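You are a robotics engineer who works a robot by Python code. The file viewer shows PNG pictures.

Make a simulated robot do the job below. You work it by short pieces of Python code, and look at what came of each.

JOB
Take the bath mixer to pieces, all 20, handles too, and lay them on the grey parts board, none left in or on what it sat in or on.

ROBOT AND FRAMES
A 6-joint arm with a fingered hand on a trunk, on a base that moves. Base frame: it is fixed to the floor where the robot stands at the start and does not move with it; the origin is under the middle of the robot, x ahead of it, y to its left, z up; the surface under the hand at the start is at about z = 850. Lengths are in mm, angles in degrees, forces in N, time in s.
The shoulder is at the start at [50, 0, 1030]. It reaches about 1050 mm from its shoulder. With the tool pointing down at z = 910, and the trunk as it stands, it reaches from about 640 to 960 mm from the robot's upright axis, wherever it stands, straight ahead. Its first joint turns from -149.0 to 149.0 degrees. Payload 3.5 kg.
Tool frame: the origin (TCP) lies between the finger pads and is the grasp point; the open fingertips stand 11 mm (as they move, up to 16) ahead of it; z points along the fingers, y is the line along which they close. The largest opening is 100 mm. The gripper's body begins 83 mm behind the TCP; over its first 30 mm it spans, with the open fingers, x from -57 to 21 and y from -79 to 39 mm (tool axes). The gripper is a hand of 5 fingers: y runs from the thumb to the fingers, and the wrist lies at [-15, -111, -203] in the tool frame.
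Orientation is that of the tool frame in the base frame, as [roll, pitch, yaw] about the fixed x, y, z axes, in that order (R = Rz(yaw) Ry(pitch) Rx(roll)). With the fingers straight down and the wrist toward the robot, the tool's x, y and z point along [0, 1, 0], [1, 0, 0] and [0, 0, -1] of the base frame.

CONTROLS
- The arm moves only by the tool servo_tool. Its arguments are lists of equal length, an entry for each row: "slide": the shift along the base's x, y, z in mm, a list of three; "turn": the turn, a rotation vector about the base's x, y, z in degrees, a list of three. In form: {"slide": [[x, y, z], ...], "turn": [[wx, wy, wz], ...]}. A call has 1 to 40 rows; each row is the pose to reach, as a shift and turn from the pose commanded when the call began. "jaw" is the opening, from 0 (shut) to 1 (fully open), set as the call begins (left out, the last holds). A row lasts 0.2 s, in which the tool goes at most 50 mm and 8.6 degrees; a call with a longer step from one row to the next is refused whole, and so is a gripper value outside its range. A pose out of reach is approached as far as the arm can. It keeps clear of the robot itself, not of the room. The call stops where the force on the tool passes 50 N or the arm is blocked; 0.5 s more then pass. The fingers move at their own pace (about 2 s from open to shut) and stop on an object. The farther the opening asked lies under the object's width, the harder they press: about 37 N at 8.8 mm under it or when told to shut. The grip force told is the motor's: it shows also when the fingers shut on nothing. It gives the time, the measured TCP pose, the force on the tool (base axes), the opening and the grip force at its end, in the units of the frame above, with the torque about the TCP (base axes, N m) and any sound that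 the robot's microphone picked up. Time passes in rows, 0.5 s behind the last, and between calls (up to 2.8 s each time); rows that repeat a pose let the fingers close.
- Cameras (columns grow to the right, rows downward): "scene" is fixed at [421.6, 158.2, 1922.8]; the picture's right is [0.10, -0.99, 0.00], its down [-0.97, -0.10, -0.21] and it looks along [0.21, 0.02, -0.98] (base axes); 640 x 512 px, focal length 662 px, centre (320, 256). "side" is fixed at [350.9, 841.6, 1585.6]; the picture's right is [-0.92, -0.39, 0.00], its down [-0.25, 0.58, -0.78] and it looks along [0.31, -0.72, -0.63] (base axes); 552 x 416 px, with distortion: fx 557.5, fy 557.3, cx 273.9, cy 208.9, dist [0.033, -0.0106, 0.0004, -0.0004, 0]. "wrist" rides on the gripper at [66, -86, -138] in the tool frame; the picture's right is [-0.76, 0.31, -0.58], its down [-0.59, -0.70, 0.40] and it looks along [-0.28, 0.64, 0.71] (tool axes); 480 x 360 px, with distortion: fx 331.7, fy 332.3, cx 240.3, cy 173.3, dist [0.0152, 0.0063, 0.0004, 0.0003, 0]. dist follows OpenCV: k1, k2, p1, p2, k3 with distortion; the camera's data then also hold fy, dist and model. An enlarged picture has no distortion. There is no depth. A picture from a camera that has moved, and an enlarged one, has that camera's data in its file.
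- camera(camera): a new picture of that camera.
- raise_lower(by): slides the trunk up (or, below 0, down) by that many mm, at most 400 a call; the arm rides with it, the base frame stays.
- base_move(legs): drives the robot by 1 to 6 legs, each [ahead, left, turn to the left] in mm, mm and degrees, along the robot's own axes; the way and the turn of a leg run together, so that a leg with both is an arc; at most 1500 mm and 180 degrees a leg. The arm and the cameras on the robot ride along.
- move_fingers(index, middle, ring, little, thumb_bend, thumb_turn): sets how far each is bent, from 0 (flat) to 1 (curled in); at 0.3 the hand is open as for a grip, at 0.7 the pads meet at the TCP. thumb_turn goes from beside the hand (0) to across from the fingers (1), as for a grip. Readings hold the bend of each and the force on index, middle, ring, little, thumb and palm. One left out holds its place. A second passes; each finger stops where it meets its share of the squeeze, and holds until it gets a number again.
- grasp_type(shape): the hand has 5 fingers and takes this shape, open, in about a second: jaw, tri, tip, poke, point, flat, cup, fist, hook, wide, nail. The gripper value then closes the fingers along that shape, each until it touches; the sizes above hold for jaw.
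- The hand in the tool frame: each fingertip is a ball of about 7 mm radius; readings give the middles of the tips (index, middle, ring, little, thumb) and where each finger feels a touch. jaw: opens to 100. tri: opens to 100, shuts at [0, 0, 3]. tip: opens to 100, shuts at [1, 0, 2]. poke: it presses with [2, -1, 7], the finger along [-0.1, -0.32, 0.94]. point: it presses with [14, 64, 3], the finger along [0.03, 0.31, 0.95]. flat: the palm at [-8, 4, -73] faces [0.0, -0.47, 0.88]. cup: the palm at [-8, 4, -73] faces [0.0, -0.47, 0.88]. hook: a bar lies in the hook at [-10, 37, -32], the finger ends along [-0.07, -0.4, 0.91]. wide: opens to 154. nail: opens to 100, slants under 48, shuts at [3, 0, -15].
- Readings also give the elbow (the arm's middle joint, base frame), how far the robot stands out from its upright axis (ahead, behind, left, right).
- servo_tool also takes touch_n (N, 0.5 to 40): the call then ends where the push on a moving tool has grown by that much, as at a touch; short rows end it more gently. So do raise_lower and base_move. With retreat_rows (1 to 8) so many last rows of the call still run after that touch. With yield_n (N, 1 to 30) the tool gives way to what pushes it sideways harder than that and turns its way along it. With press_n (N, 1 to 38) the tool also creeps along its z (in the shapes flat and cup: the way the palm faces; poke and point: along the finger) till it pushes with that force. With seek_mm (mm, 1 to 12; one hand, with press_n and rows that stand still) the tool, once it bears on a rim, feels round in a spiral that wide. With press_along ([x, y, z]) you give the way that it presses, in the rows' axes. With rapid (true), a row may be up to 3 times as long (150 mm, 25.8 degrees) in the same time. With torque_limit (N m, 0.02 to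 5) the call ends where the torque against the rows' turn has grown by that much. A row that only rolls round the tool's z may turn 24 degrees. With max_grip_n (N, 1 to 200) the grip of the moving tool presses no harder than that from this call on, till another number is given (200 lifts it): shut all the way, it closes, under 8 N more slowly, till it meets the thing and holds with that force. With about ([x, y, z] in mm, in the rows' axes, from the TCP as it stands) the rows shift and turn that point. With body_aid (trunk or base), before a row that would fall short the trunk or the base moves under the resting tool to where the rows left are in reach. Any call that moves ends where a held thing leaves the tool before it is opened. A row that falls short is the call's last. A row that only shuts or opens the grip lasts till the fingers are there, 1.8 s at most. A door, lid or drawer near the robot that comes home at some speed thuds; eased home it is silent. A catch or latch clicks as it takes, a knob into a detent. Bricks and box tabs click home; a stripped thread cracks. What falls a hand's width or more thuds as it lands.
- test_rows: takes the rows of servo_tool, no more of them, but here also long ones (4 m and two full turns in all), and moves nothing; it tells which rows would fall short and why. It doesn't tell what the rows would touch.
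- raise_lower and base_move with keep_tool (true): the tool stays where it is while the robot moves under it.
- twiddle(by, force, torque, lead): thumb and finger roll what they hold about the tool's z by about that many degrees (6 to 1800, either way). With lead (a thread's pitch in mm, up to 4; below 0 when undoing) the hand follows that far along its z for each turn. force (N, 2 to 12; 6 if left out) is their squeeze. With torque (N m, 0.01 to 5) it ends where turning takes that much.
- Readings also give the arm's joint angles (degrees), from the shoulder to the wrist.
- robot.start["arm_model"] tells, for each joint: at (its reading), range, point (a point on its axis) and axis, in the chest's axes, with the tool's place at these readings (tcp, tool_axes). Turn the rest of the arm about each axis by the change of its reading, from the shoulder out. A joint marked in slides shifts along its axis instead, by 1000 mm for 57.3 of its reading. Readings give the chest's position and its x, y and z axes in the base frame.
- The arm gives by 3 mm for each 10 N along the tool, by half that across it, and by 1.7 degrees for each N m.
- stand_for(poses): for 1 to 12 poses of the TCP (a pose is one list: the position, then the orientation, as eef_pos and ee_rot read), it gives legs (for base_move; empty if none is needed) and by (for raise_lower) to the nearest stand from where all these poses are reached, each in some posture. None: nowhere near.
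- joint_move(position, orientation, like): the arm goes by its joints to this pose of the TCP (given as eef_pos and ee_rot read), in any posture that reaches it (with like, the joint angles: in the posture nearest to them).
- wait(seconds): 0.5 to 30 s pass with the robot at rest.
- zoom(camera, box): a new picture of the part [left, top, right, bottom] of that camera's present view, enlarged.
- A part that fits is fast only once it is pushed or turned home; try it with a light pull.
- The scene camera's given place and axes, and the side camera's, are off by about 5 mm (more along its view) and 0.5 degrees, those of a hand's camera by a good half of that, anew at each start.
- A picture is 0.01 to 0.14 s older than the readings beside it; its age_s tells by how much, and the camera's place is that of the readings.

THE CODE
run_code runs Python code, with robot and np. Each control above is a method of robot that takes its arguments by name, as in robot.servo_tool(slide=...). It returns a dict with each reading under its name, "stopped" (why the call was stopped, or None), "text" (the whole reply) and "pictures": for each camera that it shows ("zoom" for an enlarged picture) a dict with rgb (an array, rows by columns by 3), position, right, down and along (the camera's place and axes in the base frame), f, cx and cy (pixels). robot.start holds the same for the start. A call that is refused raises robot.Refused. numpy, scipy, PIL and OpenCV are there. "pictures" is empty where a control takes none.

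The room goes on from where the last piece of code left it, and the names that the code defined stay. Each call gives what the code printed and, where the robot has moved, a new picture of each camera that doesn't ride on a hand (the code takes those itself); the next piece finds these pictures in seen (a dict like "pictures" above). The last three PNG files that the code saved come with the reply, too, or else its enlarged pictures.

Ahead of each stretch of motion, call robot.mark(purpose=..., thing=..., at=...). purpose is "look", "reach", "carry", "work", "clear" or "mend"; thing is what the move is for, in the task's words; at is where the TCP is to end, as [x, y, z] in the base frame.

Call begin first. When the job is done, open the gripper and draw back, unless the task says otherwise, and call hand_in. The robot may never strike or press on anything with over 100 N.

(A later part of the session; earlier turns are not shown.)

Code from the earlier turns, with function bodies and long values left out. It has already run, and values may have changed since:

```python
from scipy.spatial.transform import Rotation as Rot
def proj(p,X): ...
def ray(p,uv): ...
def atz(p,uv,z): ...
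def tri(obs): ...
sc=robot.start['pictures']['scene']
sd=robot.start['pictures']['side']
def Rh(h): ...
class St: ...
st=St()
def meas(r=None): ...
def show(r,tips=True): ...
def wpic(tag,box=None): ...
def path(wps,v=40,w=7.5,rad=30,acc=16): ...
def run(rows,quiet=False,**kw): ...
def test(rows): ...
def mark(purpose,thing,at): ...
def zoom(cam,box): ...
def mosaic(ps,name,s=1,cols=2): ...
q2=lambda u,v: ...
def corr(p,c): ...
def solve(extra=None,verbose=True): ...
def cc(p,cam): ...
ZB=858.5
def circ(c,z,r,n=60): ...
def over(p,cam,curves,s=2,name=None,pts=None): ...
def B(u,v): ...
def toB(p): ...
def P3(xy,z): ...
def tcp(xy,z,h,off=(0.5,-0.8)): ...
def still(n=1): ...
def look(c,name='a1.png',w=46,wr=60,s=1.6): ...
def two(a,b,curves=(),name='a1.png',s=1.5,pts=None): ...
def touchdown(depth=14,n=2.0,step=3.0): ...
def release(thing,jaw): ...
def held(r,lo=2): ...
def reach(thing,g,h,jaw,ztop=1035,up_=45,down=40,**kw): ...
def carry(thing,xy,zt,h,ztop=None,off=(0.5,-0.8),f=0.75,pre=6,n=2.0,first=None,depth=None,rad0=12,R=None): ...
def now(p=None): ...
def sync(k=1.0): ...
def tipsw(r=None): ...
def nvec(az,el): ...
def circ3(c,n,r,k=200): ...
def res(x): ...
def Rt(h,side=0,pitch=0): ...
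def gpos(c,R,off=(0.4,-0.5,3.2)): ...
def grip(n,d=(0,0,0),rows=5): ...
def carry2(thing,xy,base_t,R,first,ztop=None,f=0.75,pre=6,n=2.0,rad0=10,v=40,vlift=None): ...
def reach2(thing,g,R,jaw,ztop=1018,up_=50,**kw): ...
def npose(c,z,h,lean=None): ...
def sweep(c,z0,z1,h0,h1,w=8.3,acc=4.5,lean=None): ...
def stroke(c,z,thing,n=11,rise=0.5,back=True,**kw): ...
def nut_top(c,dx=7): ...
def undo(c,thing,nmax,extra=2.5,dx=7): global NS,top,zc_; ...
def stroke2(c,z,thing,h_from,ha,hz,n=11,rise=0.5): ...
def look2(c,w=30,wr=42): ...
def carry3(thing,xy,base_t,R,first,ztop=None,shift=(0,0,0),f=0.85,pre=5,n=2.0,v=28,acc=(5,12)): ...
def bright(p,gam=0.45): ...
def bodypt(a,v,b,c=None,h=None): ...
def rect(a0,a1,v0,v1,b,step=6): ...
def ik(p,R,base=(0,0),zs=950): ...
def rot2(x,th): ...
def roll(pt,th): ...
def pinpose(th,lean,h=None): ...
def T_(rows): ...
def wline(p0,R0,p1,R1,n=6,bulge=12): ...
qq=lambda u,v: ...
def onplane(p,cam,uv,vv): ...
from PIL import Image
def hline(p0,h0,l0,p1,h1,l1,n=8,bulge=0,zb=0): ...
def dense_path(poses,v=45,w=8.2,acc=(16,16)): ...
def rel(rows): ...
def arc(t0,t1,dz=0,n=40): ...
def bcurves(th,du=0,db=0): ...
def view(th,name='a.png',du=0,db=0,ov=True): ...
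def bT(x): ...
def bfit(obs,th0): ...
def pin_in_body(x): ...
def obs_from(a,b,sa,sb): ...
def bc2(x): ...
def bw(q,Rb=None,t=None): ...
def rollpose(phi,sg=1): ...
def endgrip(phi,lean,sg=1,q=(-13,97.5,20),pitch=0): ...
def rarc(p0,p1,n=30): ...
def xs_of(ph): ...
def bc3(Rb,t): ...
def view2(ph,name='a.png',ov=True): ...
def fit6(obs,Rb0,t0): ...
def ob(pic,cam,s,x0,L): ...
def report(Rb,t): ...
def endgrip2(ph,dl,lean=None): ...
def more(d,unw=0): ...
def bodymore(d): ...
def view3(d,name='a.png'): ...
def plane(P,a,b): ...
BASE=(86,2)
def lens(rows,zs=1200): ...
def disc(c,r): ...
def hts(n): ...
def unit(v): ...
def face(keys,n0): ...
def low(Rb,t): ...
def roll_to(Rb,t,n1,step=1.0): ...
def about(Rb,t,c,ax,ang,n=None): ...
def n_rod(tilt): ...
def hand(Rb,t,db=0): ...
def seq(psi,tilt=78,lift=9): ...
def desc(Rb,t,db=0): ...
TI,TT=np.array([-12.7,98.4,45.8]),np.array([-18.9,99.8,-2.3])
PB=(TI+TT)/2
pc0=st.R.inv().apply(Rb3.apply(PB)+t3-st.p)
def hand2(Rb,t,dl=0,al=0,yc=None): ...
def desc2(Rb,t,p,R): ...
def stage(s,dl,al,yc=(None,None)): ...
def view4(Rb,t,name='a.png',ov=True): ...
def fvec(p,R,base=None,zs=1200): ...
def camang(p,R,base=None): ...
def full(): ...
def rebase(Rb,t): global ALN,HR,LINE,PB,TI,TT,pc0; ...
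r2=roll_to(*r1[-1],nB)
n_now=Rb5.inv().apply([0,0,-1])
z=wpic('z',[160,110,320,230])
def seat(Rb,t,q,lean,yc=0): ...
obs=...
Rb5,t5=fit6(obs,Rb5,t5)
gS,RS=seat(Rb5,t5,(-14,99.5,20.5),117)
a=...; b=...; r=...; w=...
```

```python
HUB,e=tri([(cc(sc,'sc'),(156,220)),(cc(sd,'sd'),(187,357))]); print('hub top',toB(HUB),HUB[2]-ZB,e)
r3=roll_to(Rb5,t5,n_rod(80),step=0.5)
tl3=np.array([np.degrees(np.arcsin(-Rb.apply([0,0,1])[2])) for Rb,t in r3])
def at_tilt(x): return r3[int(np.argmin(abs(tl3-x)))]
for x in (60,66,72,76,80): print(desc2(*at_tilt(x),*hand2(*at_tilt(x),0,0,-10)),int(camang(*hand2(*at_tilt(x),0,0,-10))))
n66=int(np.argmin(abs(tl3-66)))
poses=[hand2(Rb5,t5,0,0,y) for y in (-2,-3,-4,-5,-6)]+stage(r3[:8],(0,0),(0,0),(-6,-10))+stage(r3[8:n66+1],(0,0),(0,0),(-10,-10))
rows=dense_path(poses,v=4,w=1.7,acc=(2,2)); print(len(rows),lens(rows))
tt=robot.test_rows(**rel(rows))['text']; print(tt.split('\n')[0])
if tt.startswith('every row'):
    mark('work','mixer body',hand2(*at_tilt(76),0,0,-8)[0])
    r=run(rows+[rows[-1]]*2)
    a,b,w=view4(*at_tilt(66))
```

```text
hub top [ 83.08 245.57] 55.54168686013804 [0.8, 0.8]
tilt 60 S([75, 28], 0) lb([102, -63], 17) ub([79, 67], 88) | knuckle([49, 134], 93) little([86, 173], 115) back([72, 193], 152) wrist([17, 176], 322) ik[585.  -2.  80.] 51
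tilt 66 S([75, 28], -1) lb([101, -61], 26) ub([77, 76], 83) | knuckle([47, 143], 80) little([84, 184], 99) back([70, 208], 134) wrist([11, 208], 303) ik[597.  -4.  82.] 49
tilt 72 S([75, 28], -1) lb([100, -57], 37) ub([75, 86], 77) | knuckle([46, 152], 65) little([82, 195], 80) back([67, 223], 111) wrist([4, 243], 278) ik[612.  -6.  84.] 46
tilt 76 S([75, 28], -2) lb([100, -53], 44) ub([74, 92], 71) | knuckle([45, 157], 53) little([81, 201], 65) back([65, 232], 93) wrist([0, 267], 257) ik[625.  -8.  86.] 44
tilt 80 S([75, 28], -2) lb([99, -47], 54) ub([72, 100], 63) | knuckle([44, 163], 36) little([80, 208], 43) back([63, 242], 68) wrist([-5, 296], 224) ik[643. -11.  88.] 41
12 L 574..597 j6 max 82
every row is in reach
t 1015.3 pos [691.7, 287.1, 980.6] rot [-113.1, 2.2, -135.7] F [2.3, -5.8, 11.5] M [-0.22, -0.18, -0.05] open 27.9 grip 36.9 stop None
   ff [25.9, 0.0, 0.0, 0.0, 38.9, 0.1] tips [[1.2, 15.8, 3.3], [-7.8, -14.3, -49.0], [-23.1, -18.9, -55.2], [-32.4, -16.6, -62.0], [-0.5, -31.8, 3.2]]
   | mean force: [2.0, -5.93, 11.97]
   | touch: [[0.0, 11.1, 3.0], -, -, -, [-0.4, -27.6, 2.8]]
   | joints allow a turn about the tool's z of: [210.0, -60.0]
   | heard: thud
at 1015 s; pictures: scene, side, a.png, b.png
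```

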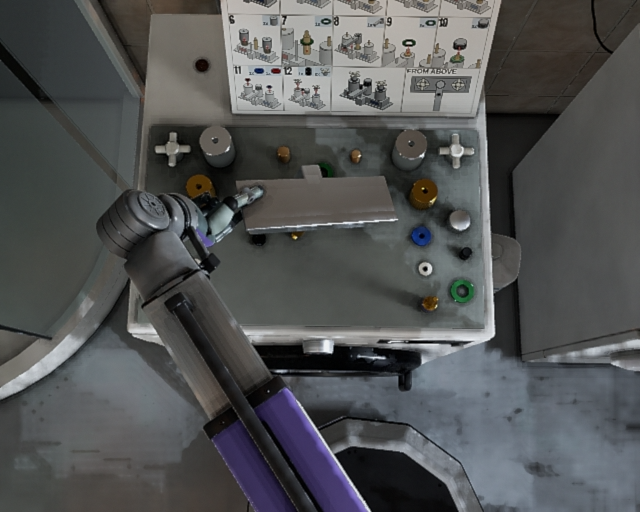

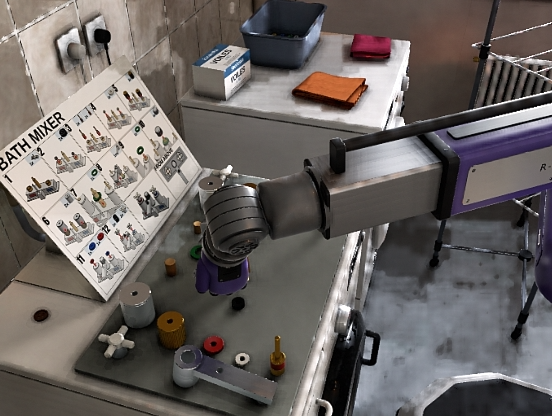

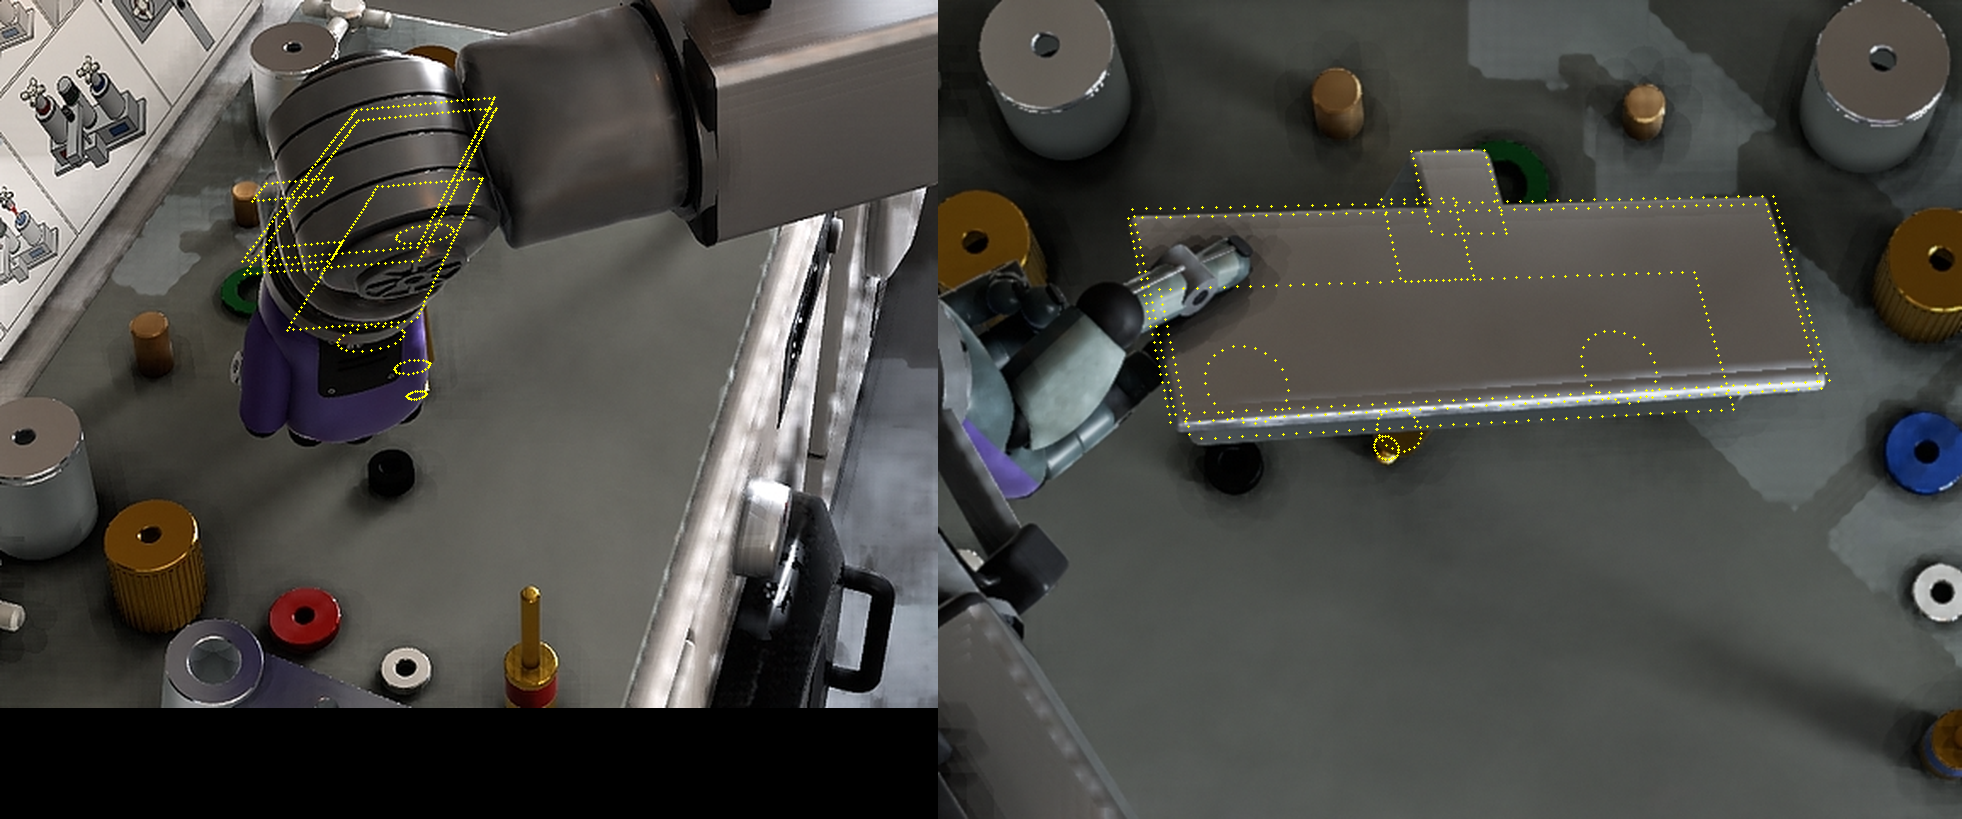

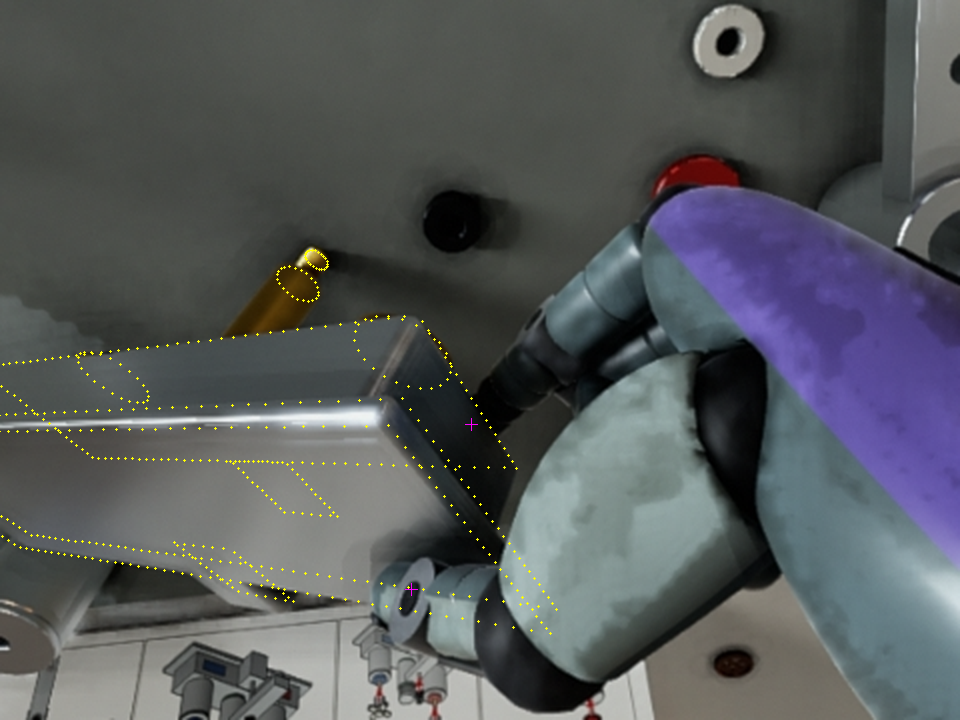

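```python
def br(z,g=2.2,s=2):
    im=(255*(z['rgb']/255.)**(1/g)).astype(np.uint8); im=Image.fromarray(im); return im.resize((int(im.width*s),int(im.height*s)),Image.LANCZOS)
q=np.array([np.r_[B(100,-55)[:2],ZB+6]])
print(proj(cc(sc,'sc'),q),proj(cc(sd,'sd'),q),proj(cc(w,'w'),q))
z=zoom('scene',[310,195,400,267]); br(z,1.8,1.6).save('a.png')
z=wpic('z',[0,120,160,240]); br(z,1.8,2).save('b.png')
z=zoom('side',[230,200,310,260]); br(z,1.8,1.6).save('c.png')
```

```text
[345.41 219.88] [247.42 245.89] [ 74.1  173.83]
at 1015 s; pictures: a.png, b.png, c.png
```

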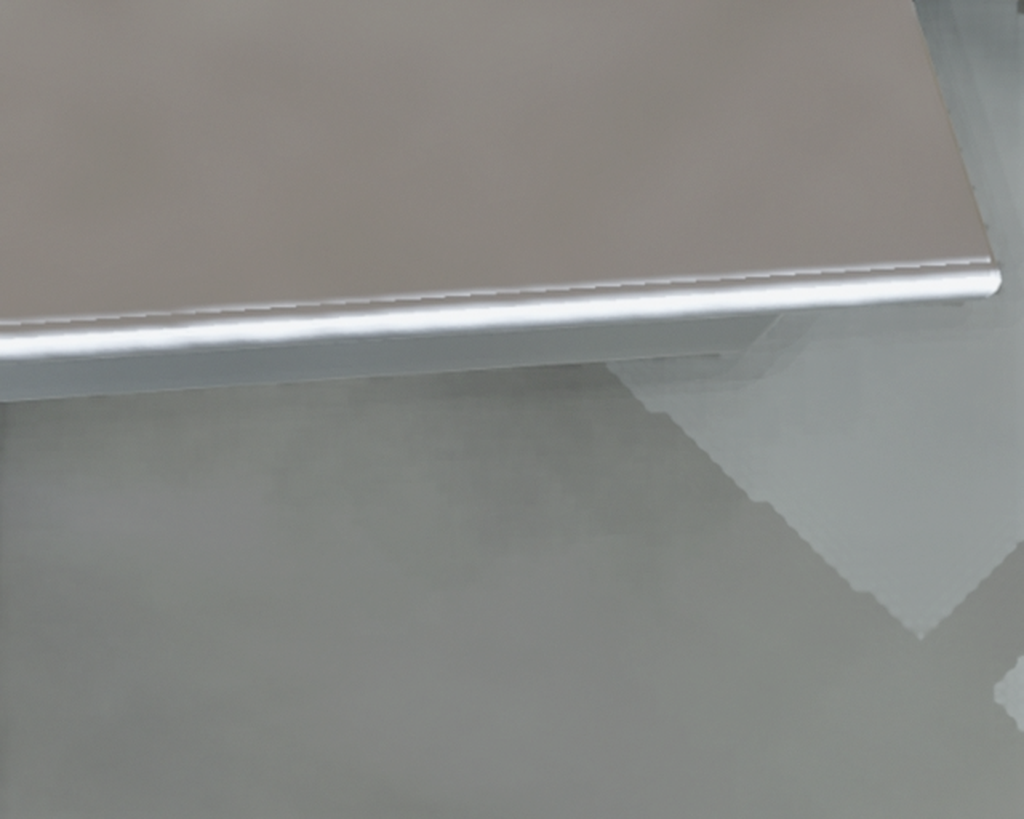

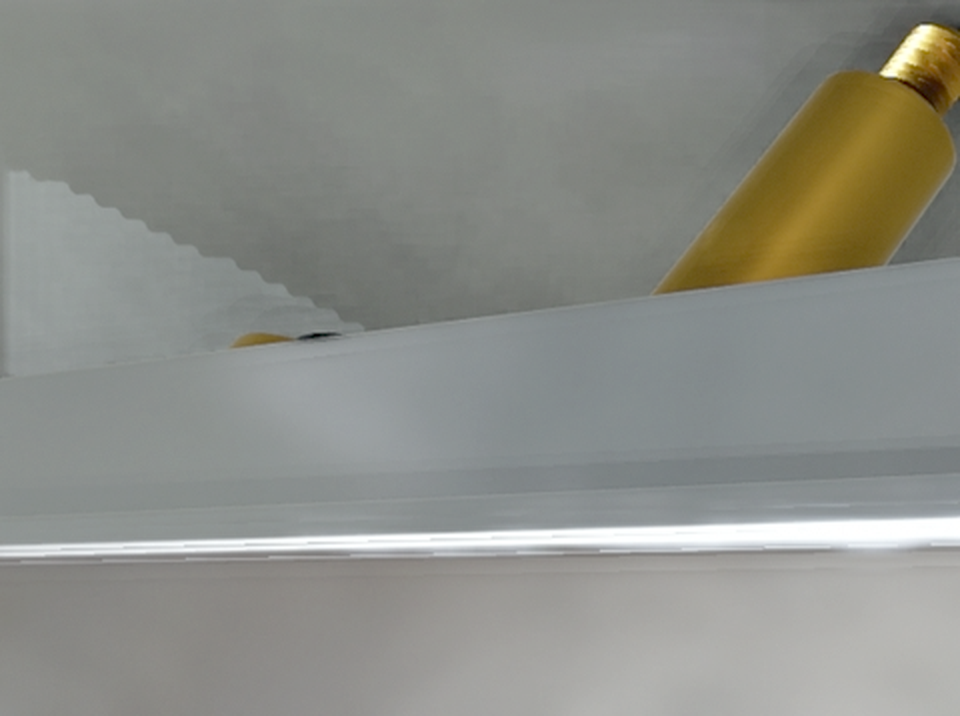

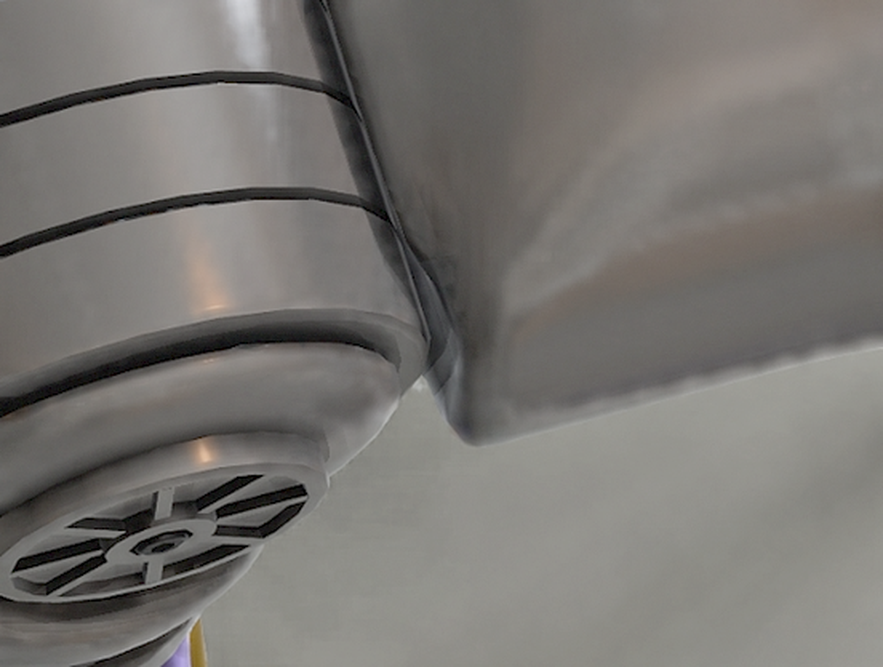

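```python
print([ (h,toB(atz(cc(z_:=wpic('z',[0,120,160,240]),'w'),(320/2,335/2),ZB+h))) for h in (0,12)])
n73=int(np.argmin(abs(tl3-73)))
poses=stage(r3[n66+1:n73+1],(0,0),(0,0),(-10,-7))
rows=dense_path(poses,v=4,w=1.8,acc=(2,2)); print(len(rows),lens(rows))
tt=robot.test_rows(**rel(rows))['text']; print(tt.split('\n')[0])
if tt.startswith('every row'):
    r=run(rows)
    a,b,w=view4(*at_tilt(73))
    z=wpic('z',[0,110,160,230]); br(z,1.8,2).save('c.png')
```

```text
[(0, array([102.07, -78.8 ])), (12, array([ 96.25, -69.18]))]
7 L 598..615 j6 max 84
every row is in reach
t 1017.0 pos [687.4, 302.7, 972.2] rot [-106.3, -1.3, -135.6] F [-1.3, -2.4, 8.7] M [-0.27, -0.12, 0.0] open 27.2 grip 37.3 stop None
   ff [26.5, 0.1, 0.0, 0.1, 35.5, 0.0] tips [[1.2, 15.8, 3.3], [-7.8, -14.3, -49.0], [-23.1, -18.9, -55.2], [-32.4, -16.6, -62.0], [-0.4, -31.4, 3.1]]
   | touch: [[0.7, 13.6, 2.6], -, -, -, [-0.4, -27.3, 3.2]]
   | joints allow a turn about the tool's z of: [200.0, -50.0]
at 1017 s; pictures: scene, side, a.png, b.png, c.png
```

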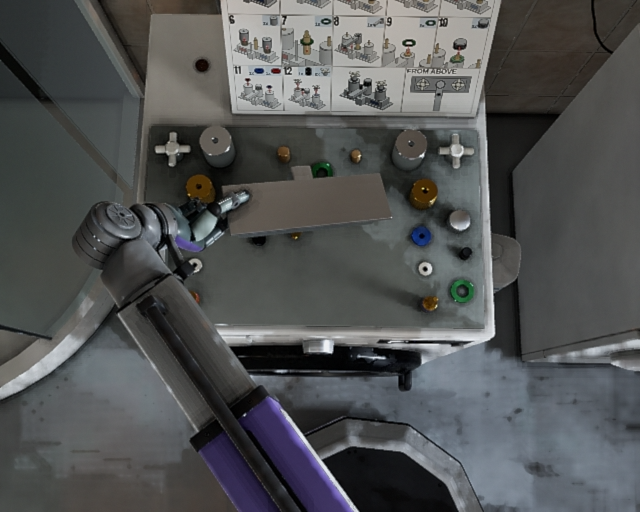

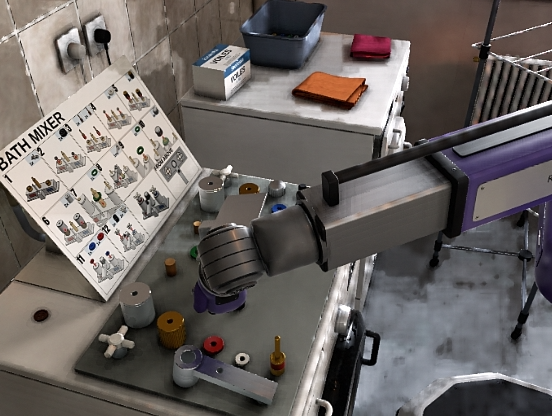

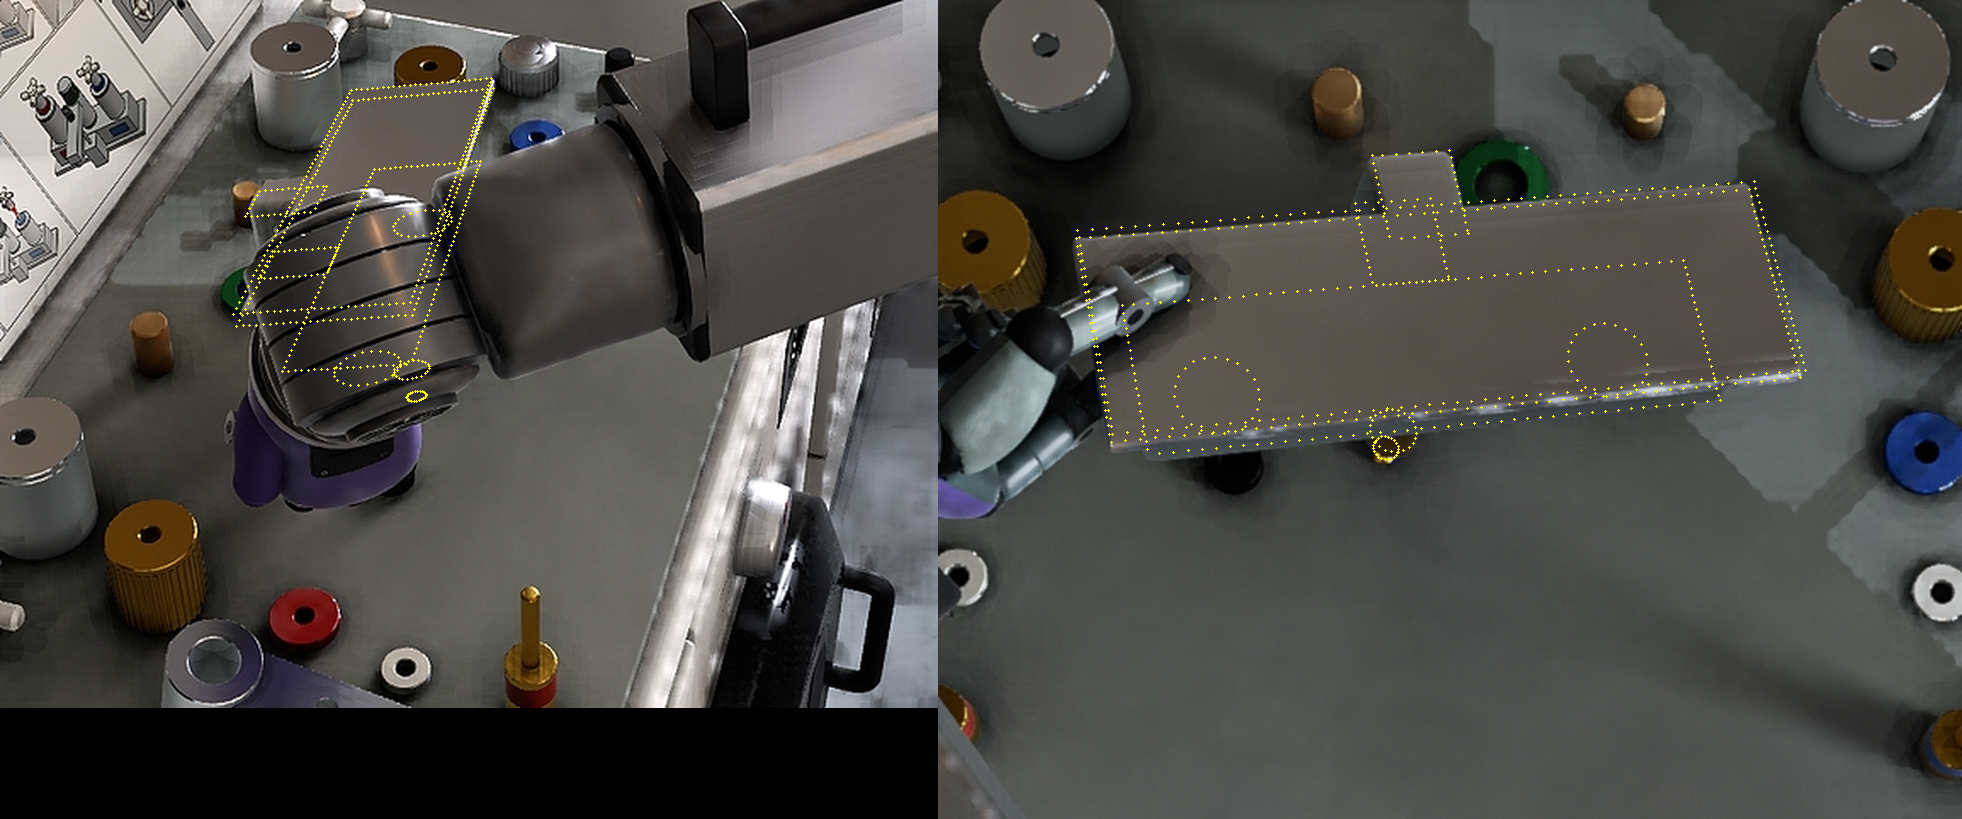

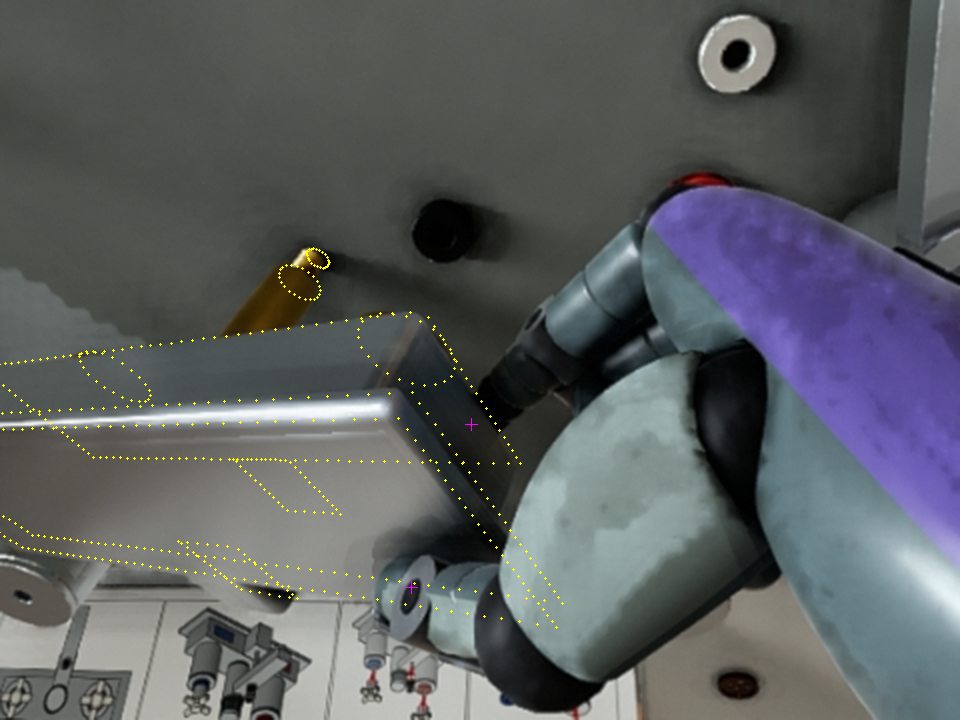

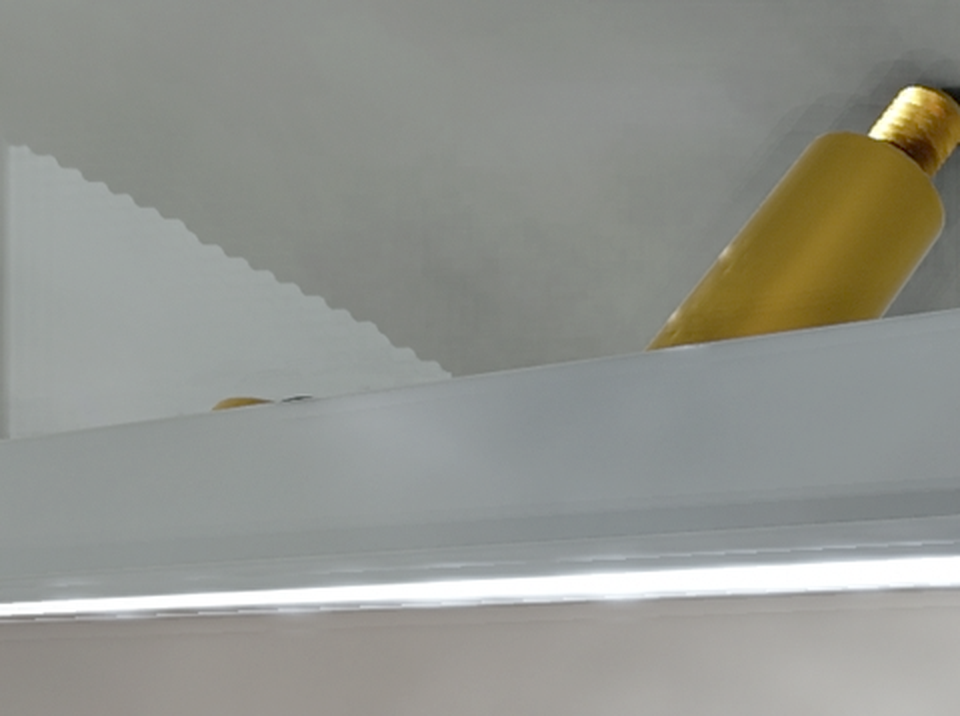

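```python
obs=ob(b,'sc',1.6,938,[((-39,-125,2),(1748,185)),((39,-125,2),(1800,376)),((39,125,2),(1112,447)),((-39,125,2),(1077,240)),((-64,-14.5,6),(1451,153)),((-64,14.5,6),(1372,157)),((0,0,120),(1385,452))])+ob(a,'sd',1.7,0,[((39,-125,2),(493,80)),((-39,-125,2),(351,92))])+ob(w,'w',2,0,[((39,125,3),(389,405)),((29.5,107,40),(412,314)),((0,0,120),(316,259))])
Rb6,t6=fit6(obs,*at_tilt(73)); report(Rb6,t6)
Pz=cc(z,'w')
for nm,uv in [('seal',(297,397)),('seal L',(280,401)),('seal R',(313,397)),('boss',(243,398)),('boss L',(213,409)),('boss R',(274,402))]:
    o,v=ray(Pz,(uv[0]/2,uv[1]/2)); ob_,vb=Rb6.inv().apply(o-t6),Rb6.inv().apply(v)
    print(nm,[(bb,np.round((ob_+vb*(bb-ob_[2])/vb[2])[:2],1).tolist()) for bb in (55,59,63,67,71,75)])
zz=wpic('z',[20,155,80,200]); br(zz,1.8,2.2).save('a.png')
zz=zoom('scene',[325,205,385,253]); br(zz,1.8,1.6).save('b.png')
print(proj(cc(sd,'sd'),Rb6.apply([0,-75,65])+t6))
```

```text
[ 1.  -0.   1.5 -0.7  0.7 -1.2 -0.4 -0.6 -1.2 -0.1 -0.6  0.5 -0.6 -0.6  0.3  0.   0.8 -0.1 -0.5  0.1  0.9 -1.8  0.  -0.3]
tilt 72.6 up in body [ 0.15  0.26 -0.95]
   S [73.3 29.3] 2.0
   C [ 80.3 -96.6] 55.1
   platecorner [  81.3 -123.4] 84.3
   lowboss [ 99.1 -55.4] 40.8
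   upboss [72.1 86.9] 79.5
   com [96.6  8.1] 95.9
   rod [123.1  38.7] 2.0
  tips in body [array([-17. ,  96.4,  44.9]), array([-18.1,  98.2,  -2.3])] world [(array([ 87., 108.]), 96), (array([98., 99.]), 141)]
seal [(55, [16.7, -56.3]), (59, [13.6, -65.5]), (63, [10.4, -74.8]), (67, [7.3, -84.1]), (71, [4.1, -93.3]), (75, [1.0, -102.6])]
seal L [(55, [16.4, -60.6]), (59, [13.3, -70.0]), (63, [10.1, -79.4]), (67, [7.0, -88.8]), (71, [3.8, -98.3]), (75, [0.6, -107.7])]
seal R [(55, [16.4, -53.1]), (59, [13.2, -62.2]), (63, [10.1, -71.4]), (67, [6.9, -80.5]), (71, [3.7, -89.6]), (75, [0.6, -98.8])]
boss [(55, [17.7, -67.6]), (59, [14.6, -77.3]), (63, [11.5, -86.9]), (67, [8.4, -96.6]), (71, [5.3, -106.3]), (75, [2.1, -115.9])]
boss L [(55, [16.5, -76.6]), (59, [13.4, -86.6]), (63, [10.2, -96.6]), (67, [7.1, -106.6]), (71, [3.9, -116.6]), (75, [0.8, -126.6])]
boss R [(55, [16.4, -62.1]), (59, [13.2, -71.5]), (63, [10.1, -81.0]), (67, [6.9, -90.5]), (71, [3.8, -99.9]), (75, [0.6, -109.4])]
[247.74 235.  ]
at 1017 s; pictures: a.png, b.png
```

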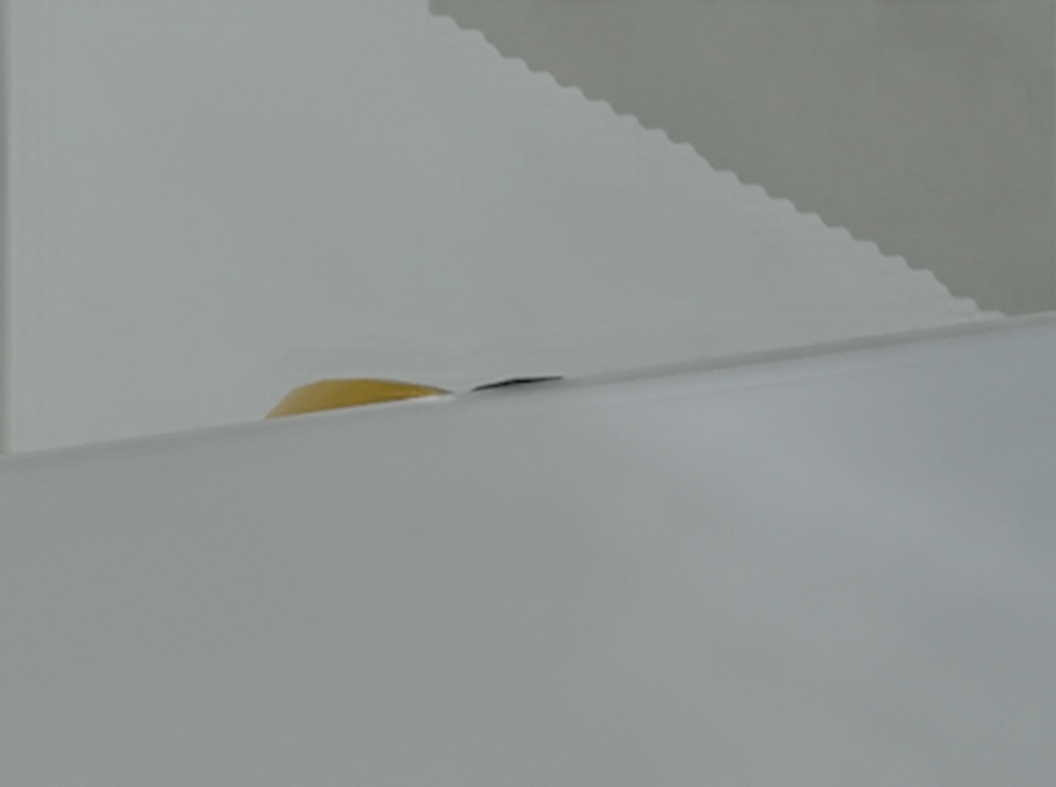

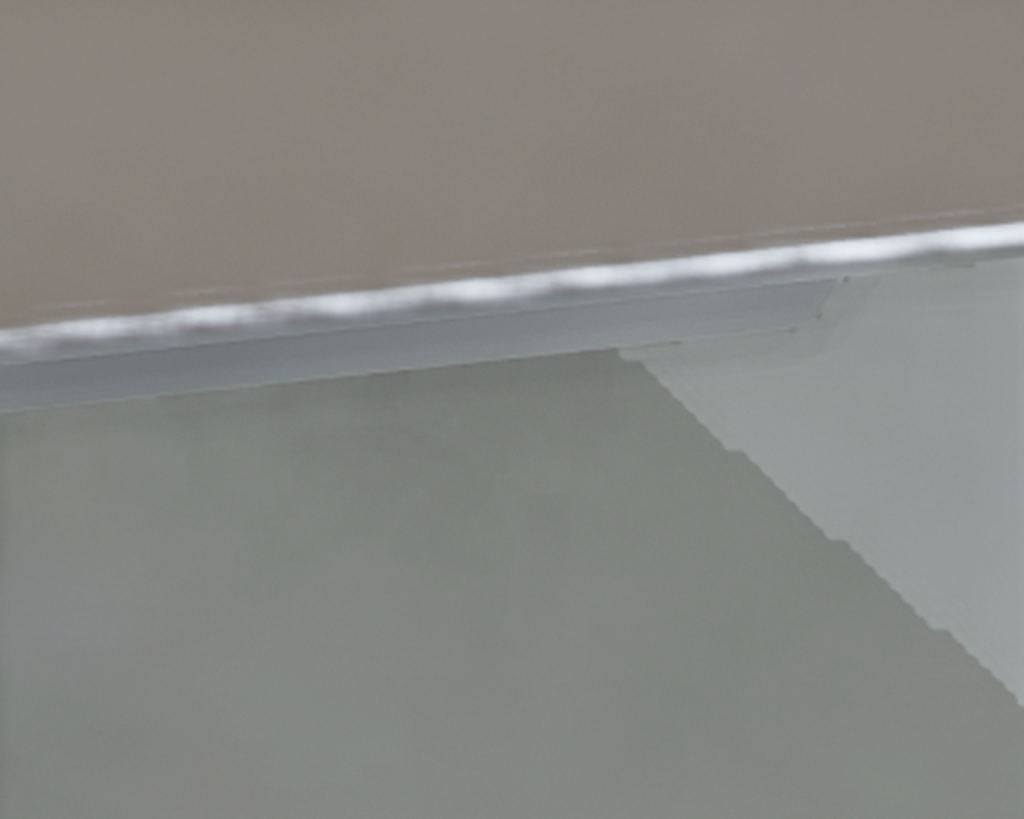

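```python
rebase(Rb6,t6)
S6=Rb6.apply([0,-4.5,120])+t6; R6=Rb6.apply([-50,-3,112])+t6; AX6=unit(R6-S6); AX6[2]=0; AX6=unit(AX6); C6=Rb6.apply([0,0,120])+t6
def bodyb(be):
    Q=Rot.from_rotvec(-AX6*be,degrees=True); return Q*Rb6,C6+Q.apply(t6-C6)
def handb(be,lag=0,dl=0,yc=None):
    Rb,t=bodyb(be); p,R=hand2(Rb,t,dl,0,yc); P=Rb.apply(PB)+t; Q=Rot.from_rotvec(AX6*lag,degrees=True); return P+Q.apply(p-P),Q*R
HULL=np.array([(x_,y_,z_) for x_ in np.linspace(-58,24,9) for y_,z_ in [(55,-20),(62,-35),(62,-50),(58,-65),(39,-85),(25,-110),(5,-127),(-20,-160)]])
def clear(p,R):
    W=p+R.apply(HULL); out={}
    for nm,c,r_,h in [('hub',HUB[:2],21,56),('cart',B(-38,190)[:2],12,78),('nut',B(140,183)[:2],18,46),('arm',B(30,245)[:2],16,48),('ring',B(80,180)[:2],16,8),('seal',B(66,90)[:2],11,13)]:
        dr=np.maximum(np.linalg.norm(W[:,:2]-c,axis=1)-r_,0); dz=np.maximum(W[:,2]-ZB-h,0); out[nm]=int(np.hypot(dr,dz).min())
    out['board']=int(W[:,2].min()-ZB); return out
for be,lag,dl in [(0,0,0),(10,3,3),(15,0,0),(15,6,6),(15,8,10),(20,8,10),(24,10,12)]:
    p,R=handb(be,lag,dl); print(be,lag,dl,'g',np.round(bodyb(be)[0].inv().apply([0,0,-1]),2),clear(p,R),int(camang(p,R)),np.round(ik(p,R,BASE,1200)[:3]))
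```

```text
PB [-17.54  97.33  21.29] pc0 [ 0.82 -8.83  3.7 ] align [-2.03  0.78  0.08] -z in body [0.44 0.9  0.01]
0 0 0 g [-0.15 -0.26  0.95] {'hub': 25, 'cart': 48, 'nut': 21, 'arm': 54, 'ring': 52, 'seal': 57, 'board': 60} 46 [615.  -6.  84.]
10 3 3 g [-0.15 -0.09  0.98] {'hub': 6, 'cart': 25, 'nut': 16, 'arm': 30, 'ring': 31, 'seal': 50, 'board': 38} 46 [624.  -9.  84.]
15 0 0 g [-0.15  0.    0.99] {'hub': 0, 'cart': 24, 'nut': 13, 'arm': 16, 'ring': 14, 'seal': 45, 'board': 20} 40 [652. -12.  89.]
15 6 6 g [-0.15  0.    0.99] {'hub': 2, 'cart': 16, 'nut': 21, 'arm': 16, 'ring': 21, 'seal': 48, 'board': 28} 47 [621. -10.  83.]
15 8 10 g [-0.15  0.    0.99] {'hub': 6, 'cart': 13, 'nut': 27, 'arm': 18, 'ring': 25, 'seal': 48, 'board': 32} 52 [604. -10.  79.]
20 8 10 g [-0.15  0.09  0.99] {'hub': 4, 'cart': 9, 'nut': 28, 'arm': 2, 'ring': 11, 'seal': 46, 'board': 17} 50 [617. -12.  80.]
24 10 12 g [-0.14  0.16  0.98] {'hub': 5, 'cart': 7, 'nut': 32, 'arm': 0, 'ring': 5, 'seal': 46, 'board': 7} 51 [617. -13.  79.]
at 1017 s; pictures: none, as the robot has not moved
```

```python
print(clear(*handb(11,6,7,-5)))
poses=[handb(11*t,6*t,7*t,pc0[1]+(-5-pc0[1])*t) for t in np.linspace(0,1,21)[1:]]
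rows=dense_path(poses,v=6,w=2.5,acc=(3,4)); print(len(rows),lens(rows))
tt=robot.test_rows(**rel(rows))['text']; print(tt.split('\n')[0])
if tt.startswith('every row'):
    mark('work','mixer body',rows[-1][0])
    r=run(rows+[rows[-1]]*2)
    a,b,w=view4(*bodyb(11))
    z=wpic('z',[0,100,160,220]); br(z,1.8,2).save('c.png')
```

```text
{'hub': 6, 'cart': 27, 'nut': 21, 'arm': 30, 'ring': 36, 'seal': 52, 'board': 44}
6 L 607..614 j6 max 84
every row is in reach
t 1018.6 pos [680.5, 321.5, 959.1] rot [-102.1, -2.2, -129.2] F [-0.5, -2.0, 3.7] M [-0.36, -0.33, -0.03] open 29.4 grip 37.3 stop None
   ff [29.4, 0.0, 0.0, 0.0, 33.4, 0.1] tips [[1.1, 19.2, 2.7], [-7.8, -14.3, -49.0], [-23.1, -18.9, -55.2], [-32.4, -16.6, -62.0], [-0.7, -29.8, 1.8]]
   | mean force: [-0.82, -2.43, 3.81]
   | touch: [[1.4, 15.2, 3.3], -, -, -, [-1.0, -24.9, 3.0]]
   | joints allow a turn about the tool's z of: [210.0, -60.0]
at 1019 s; pictures: scene, side, a.png, b.png, c.png
```

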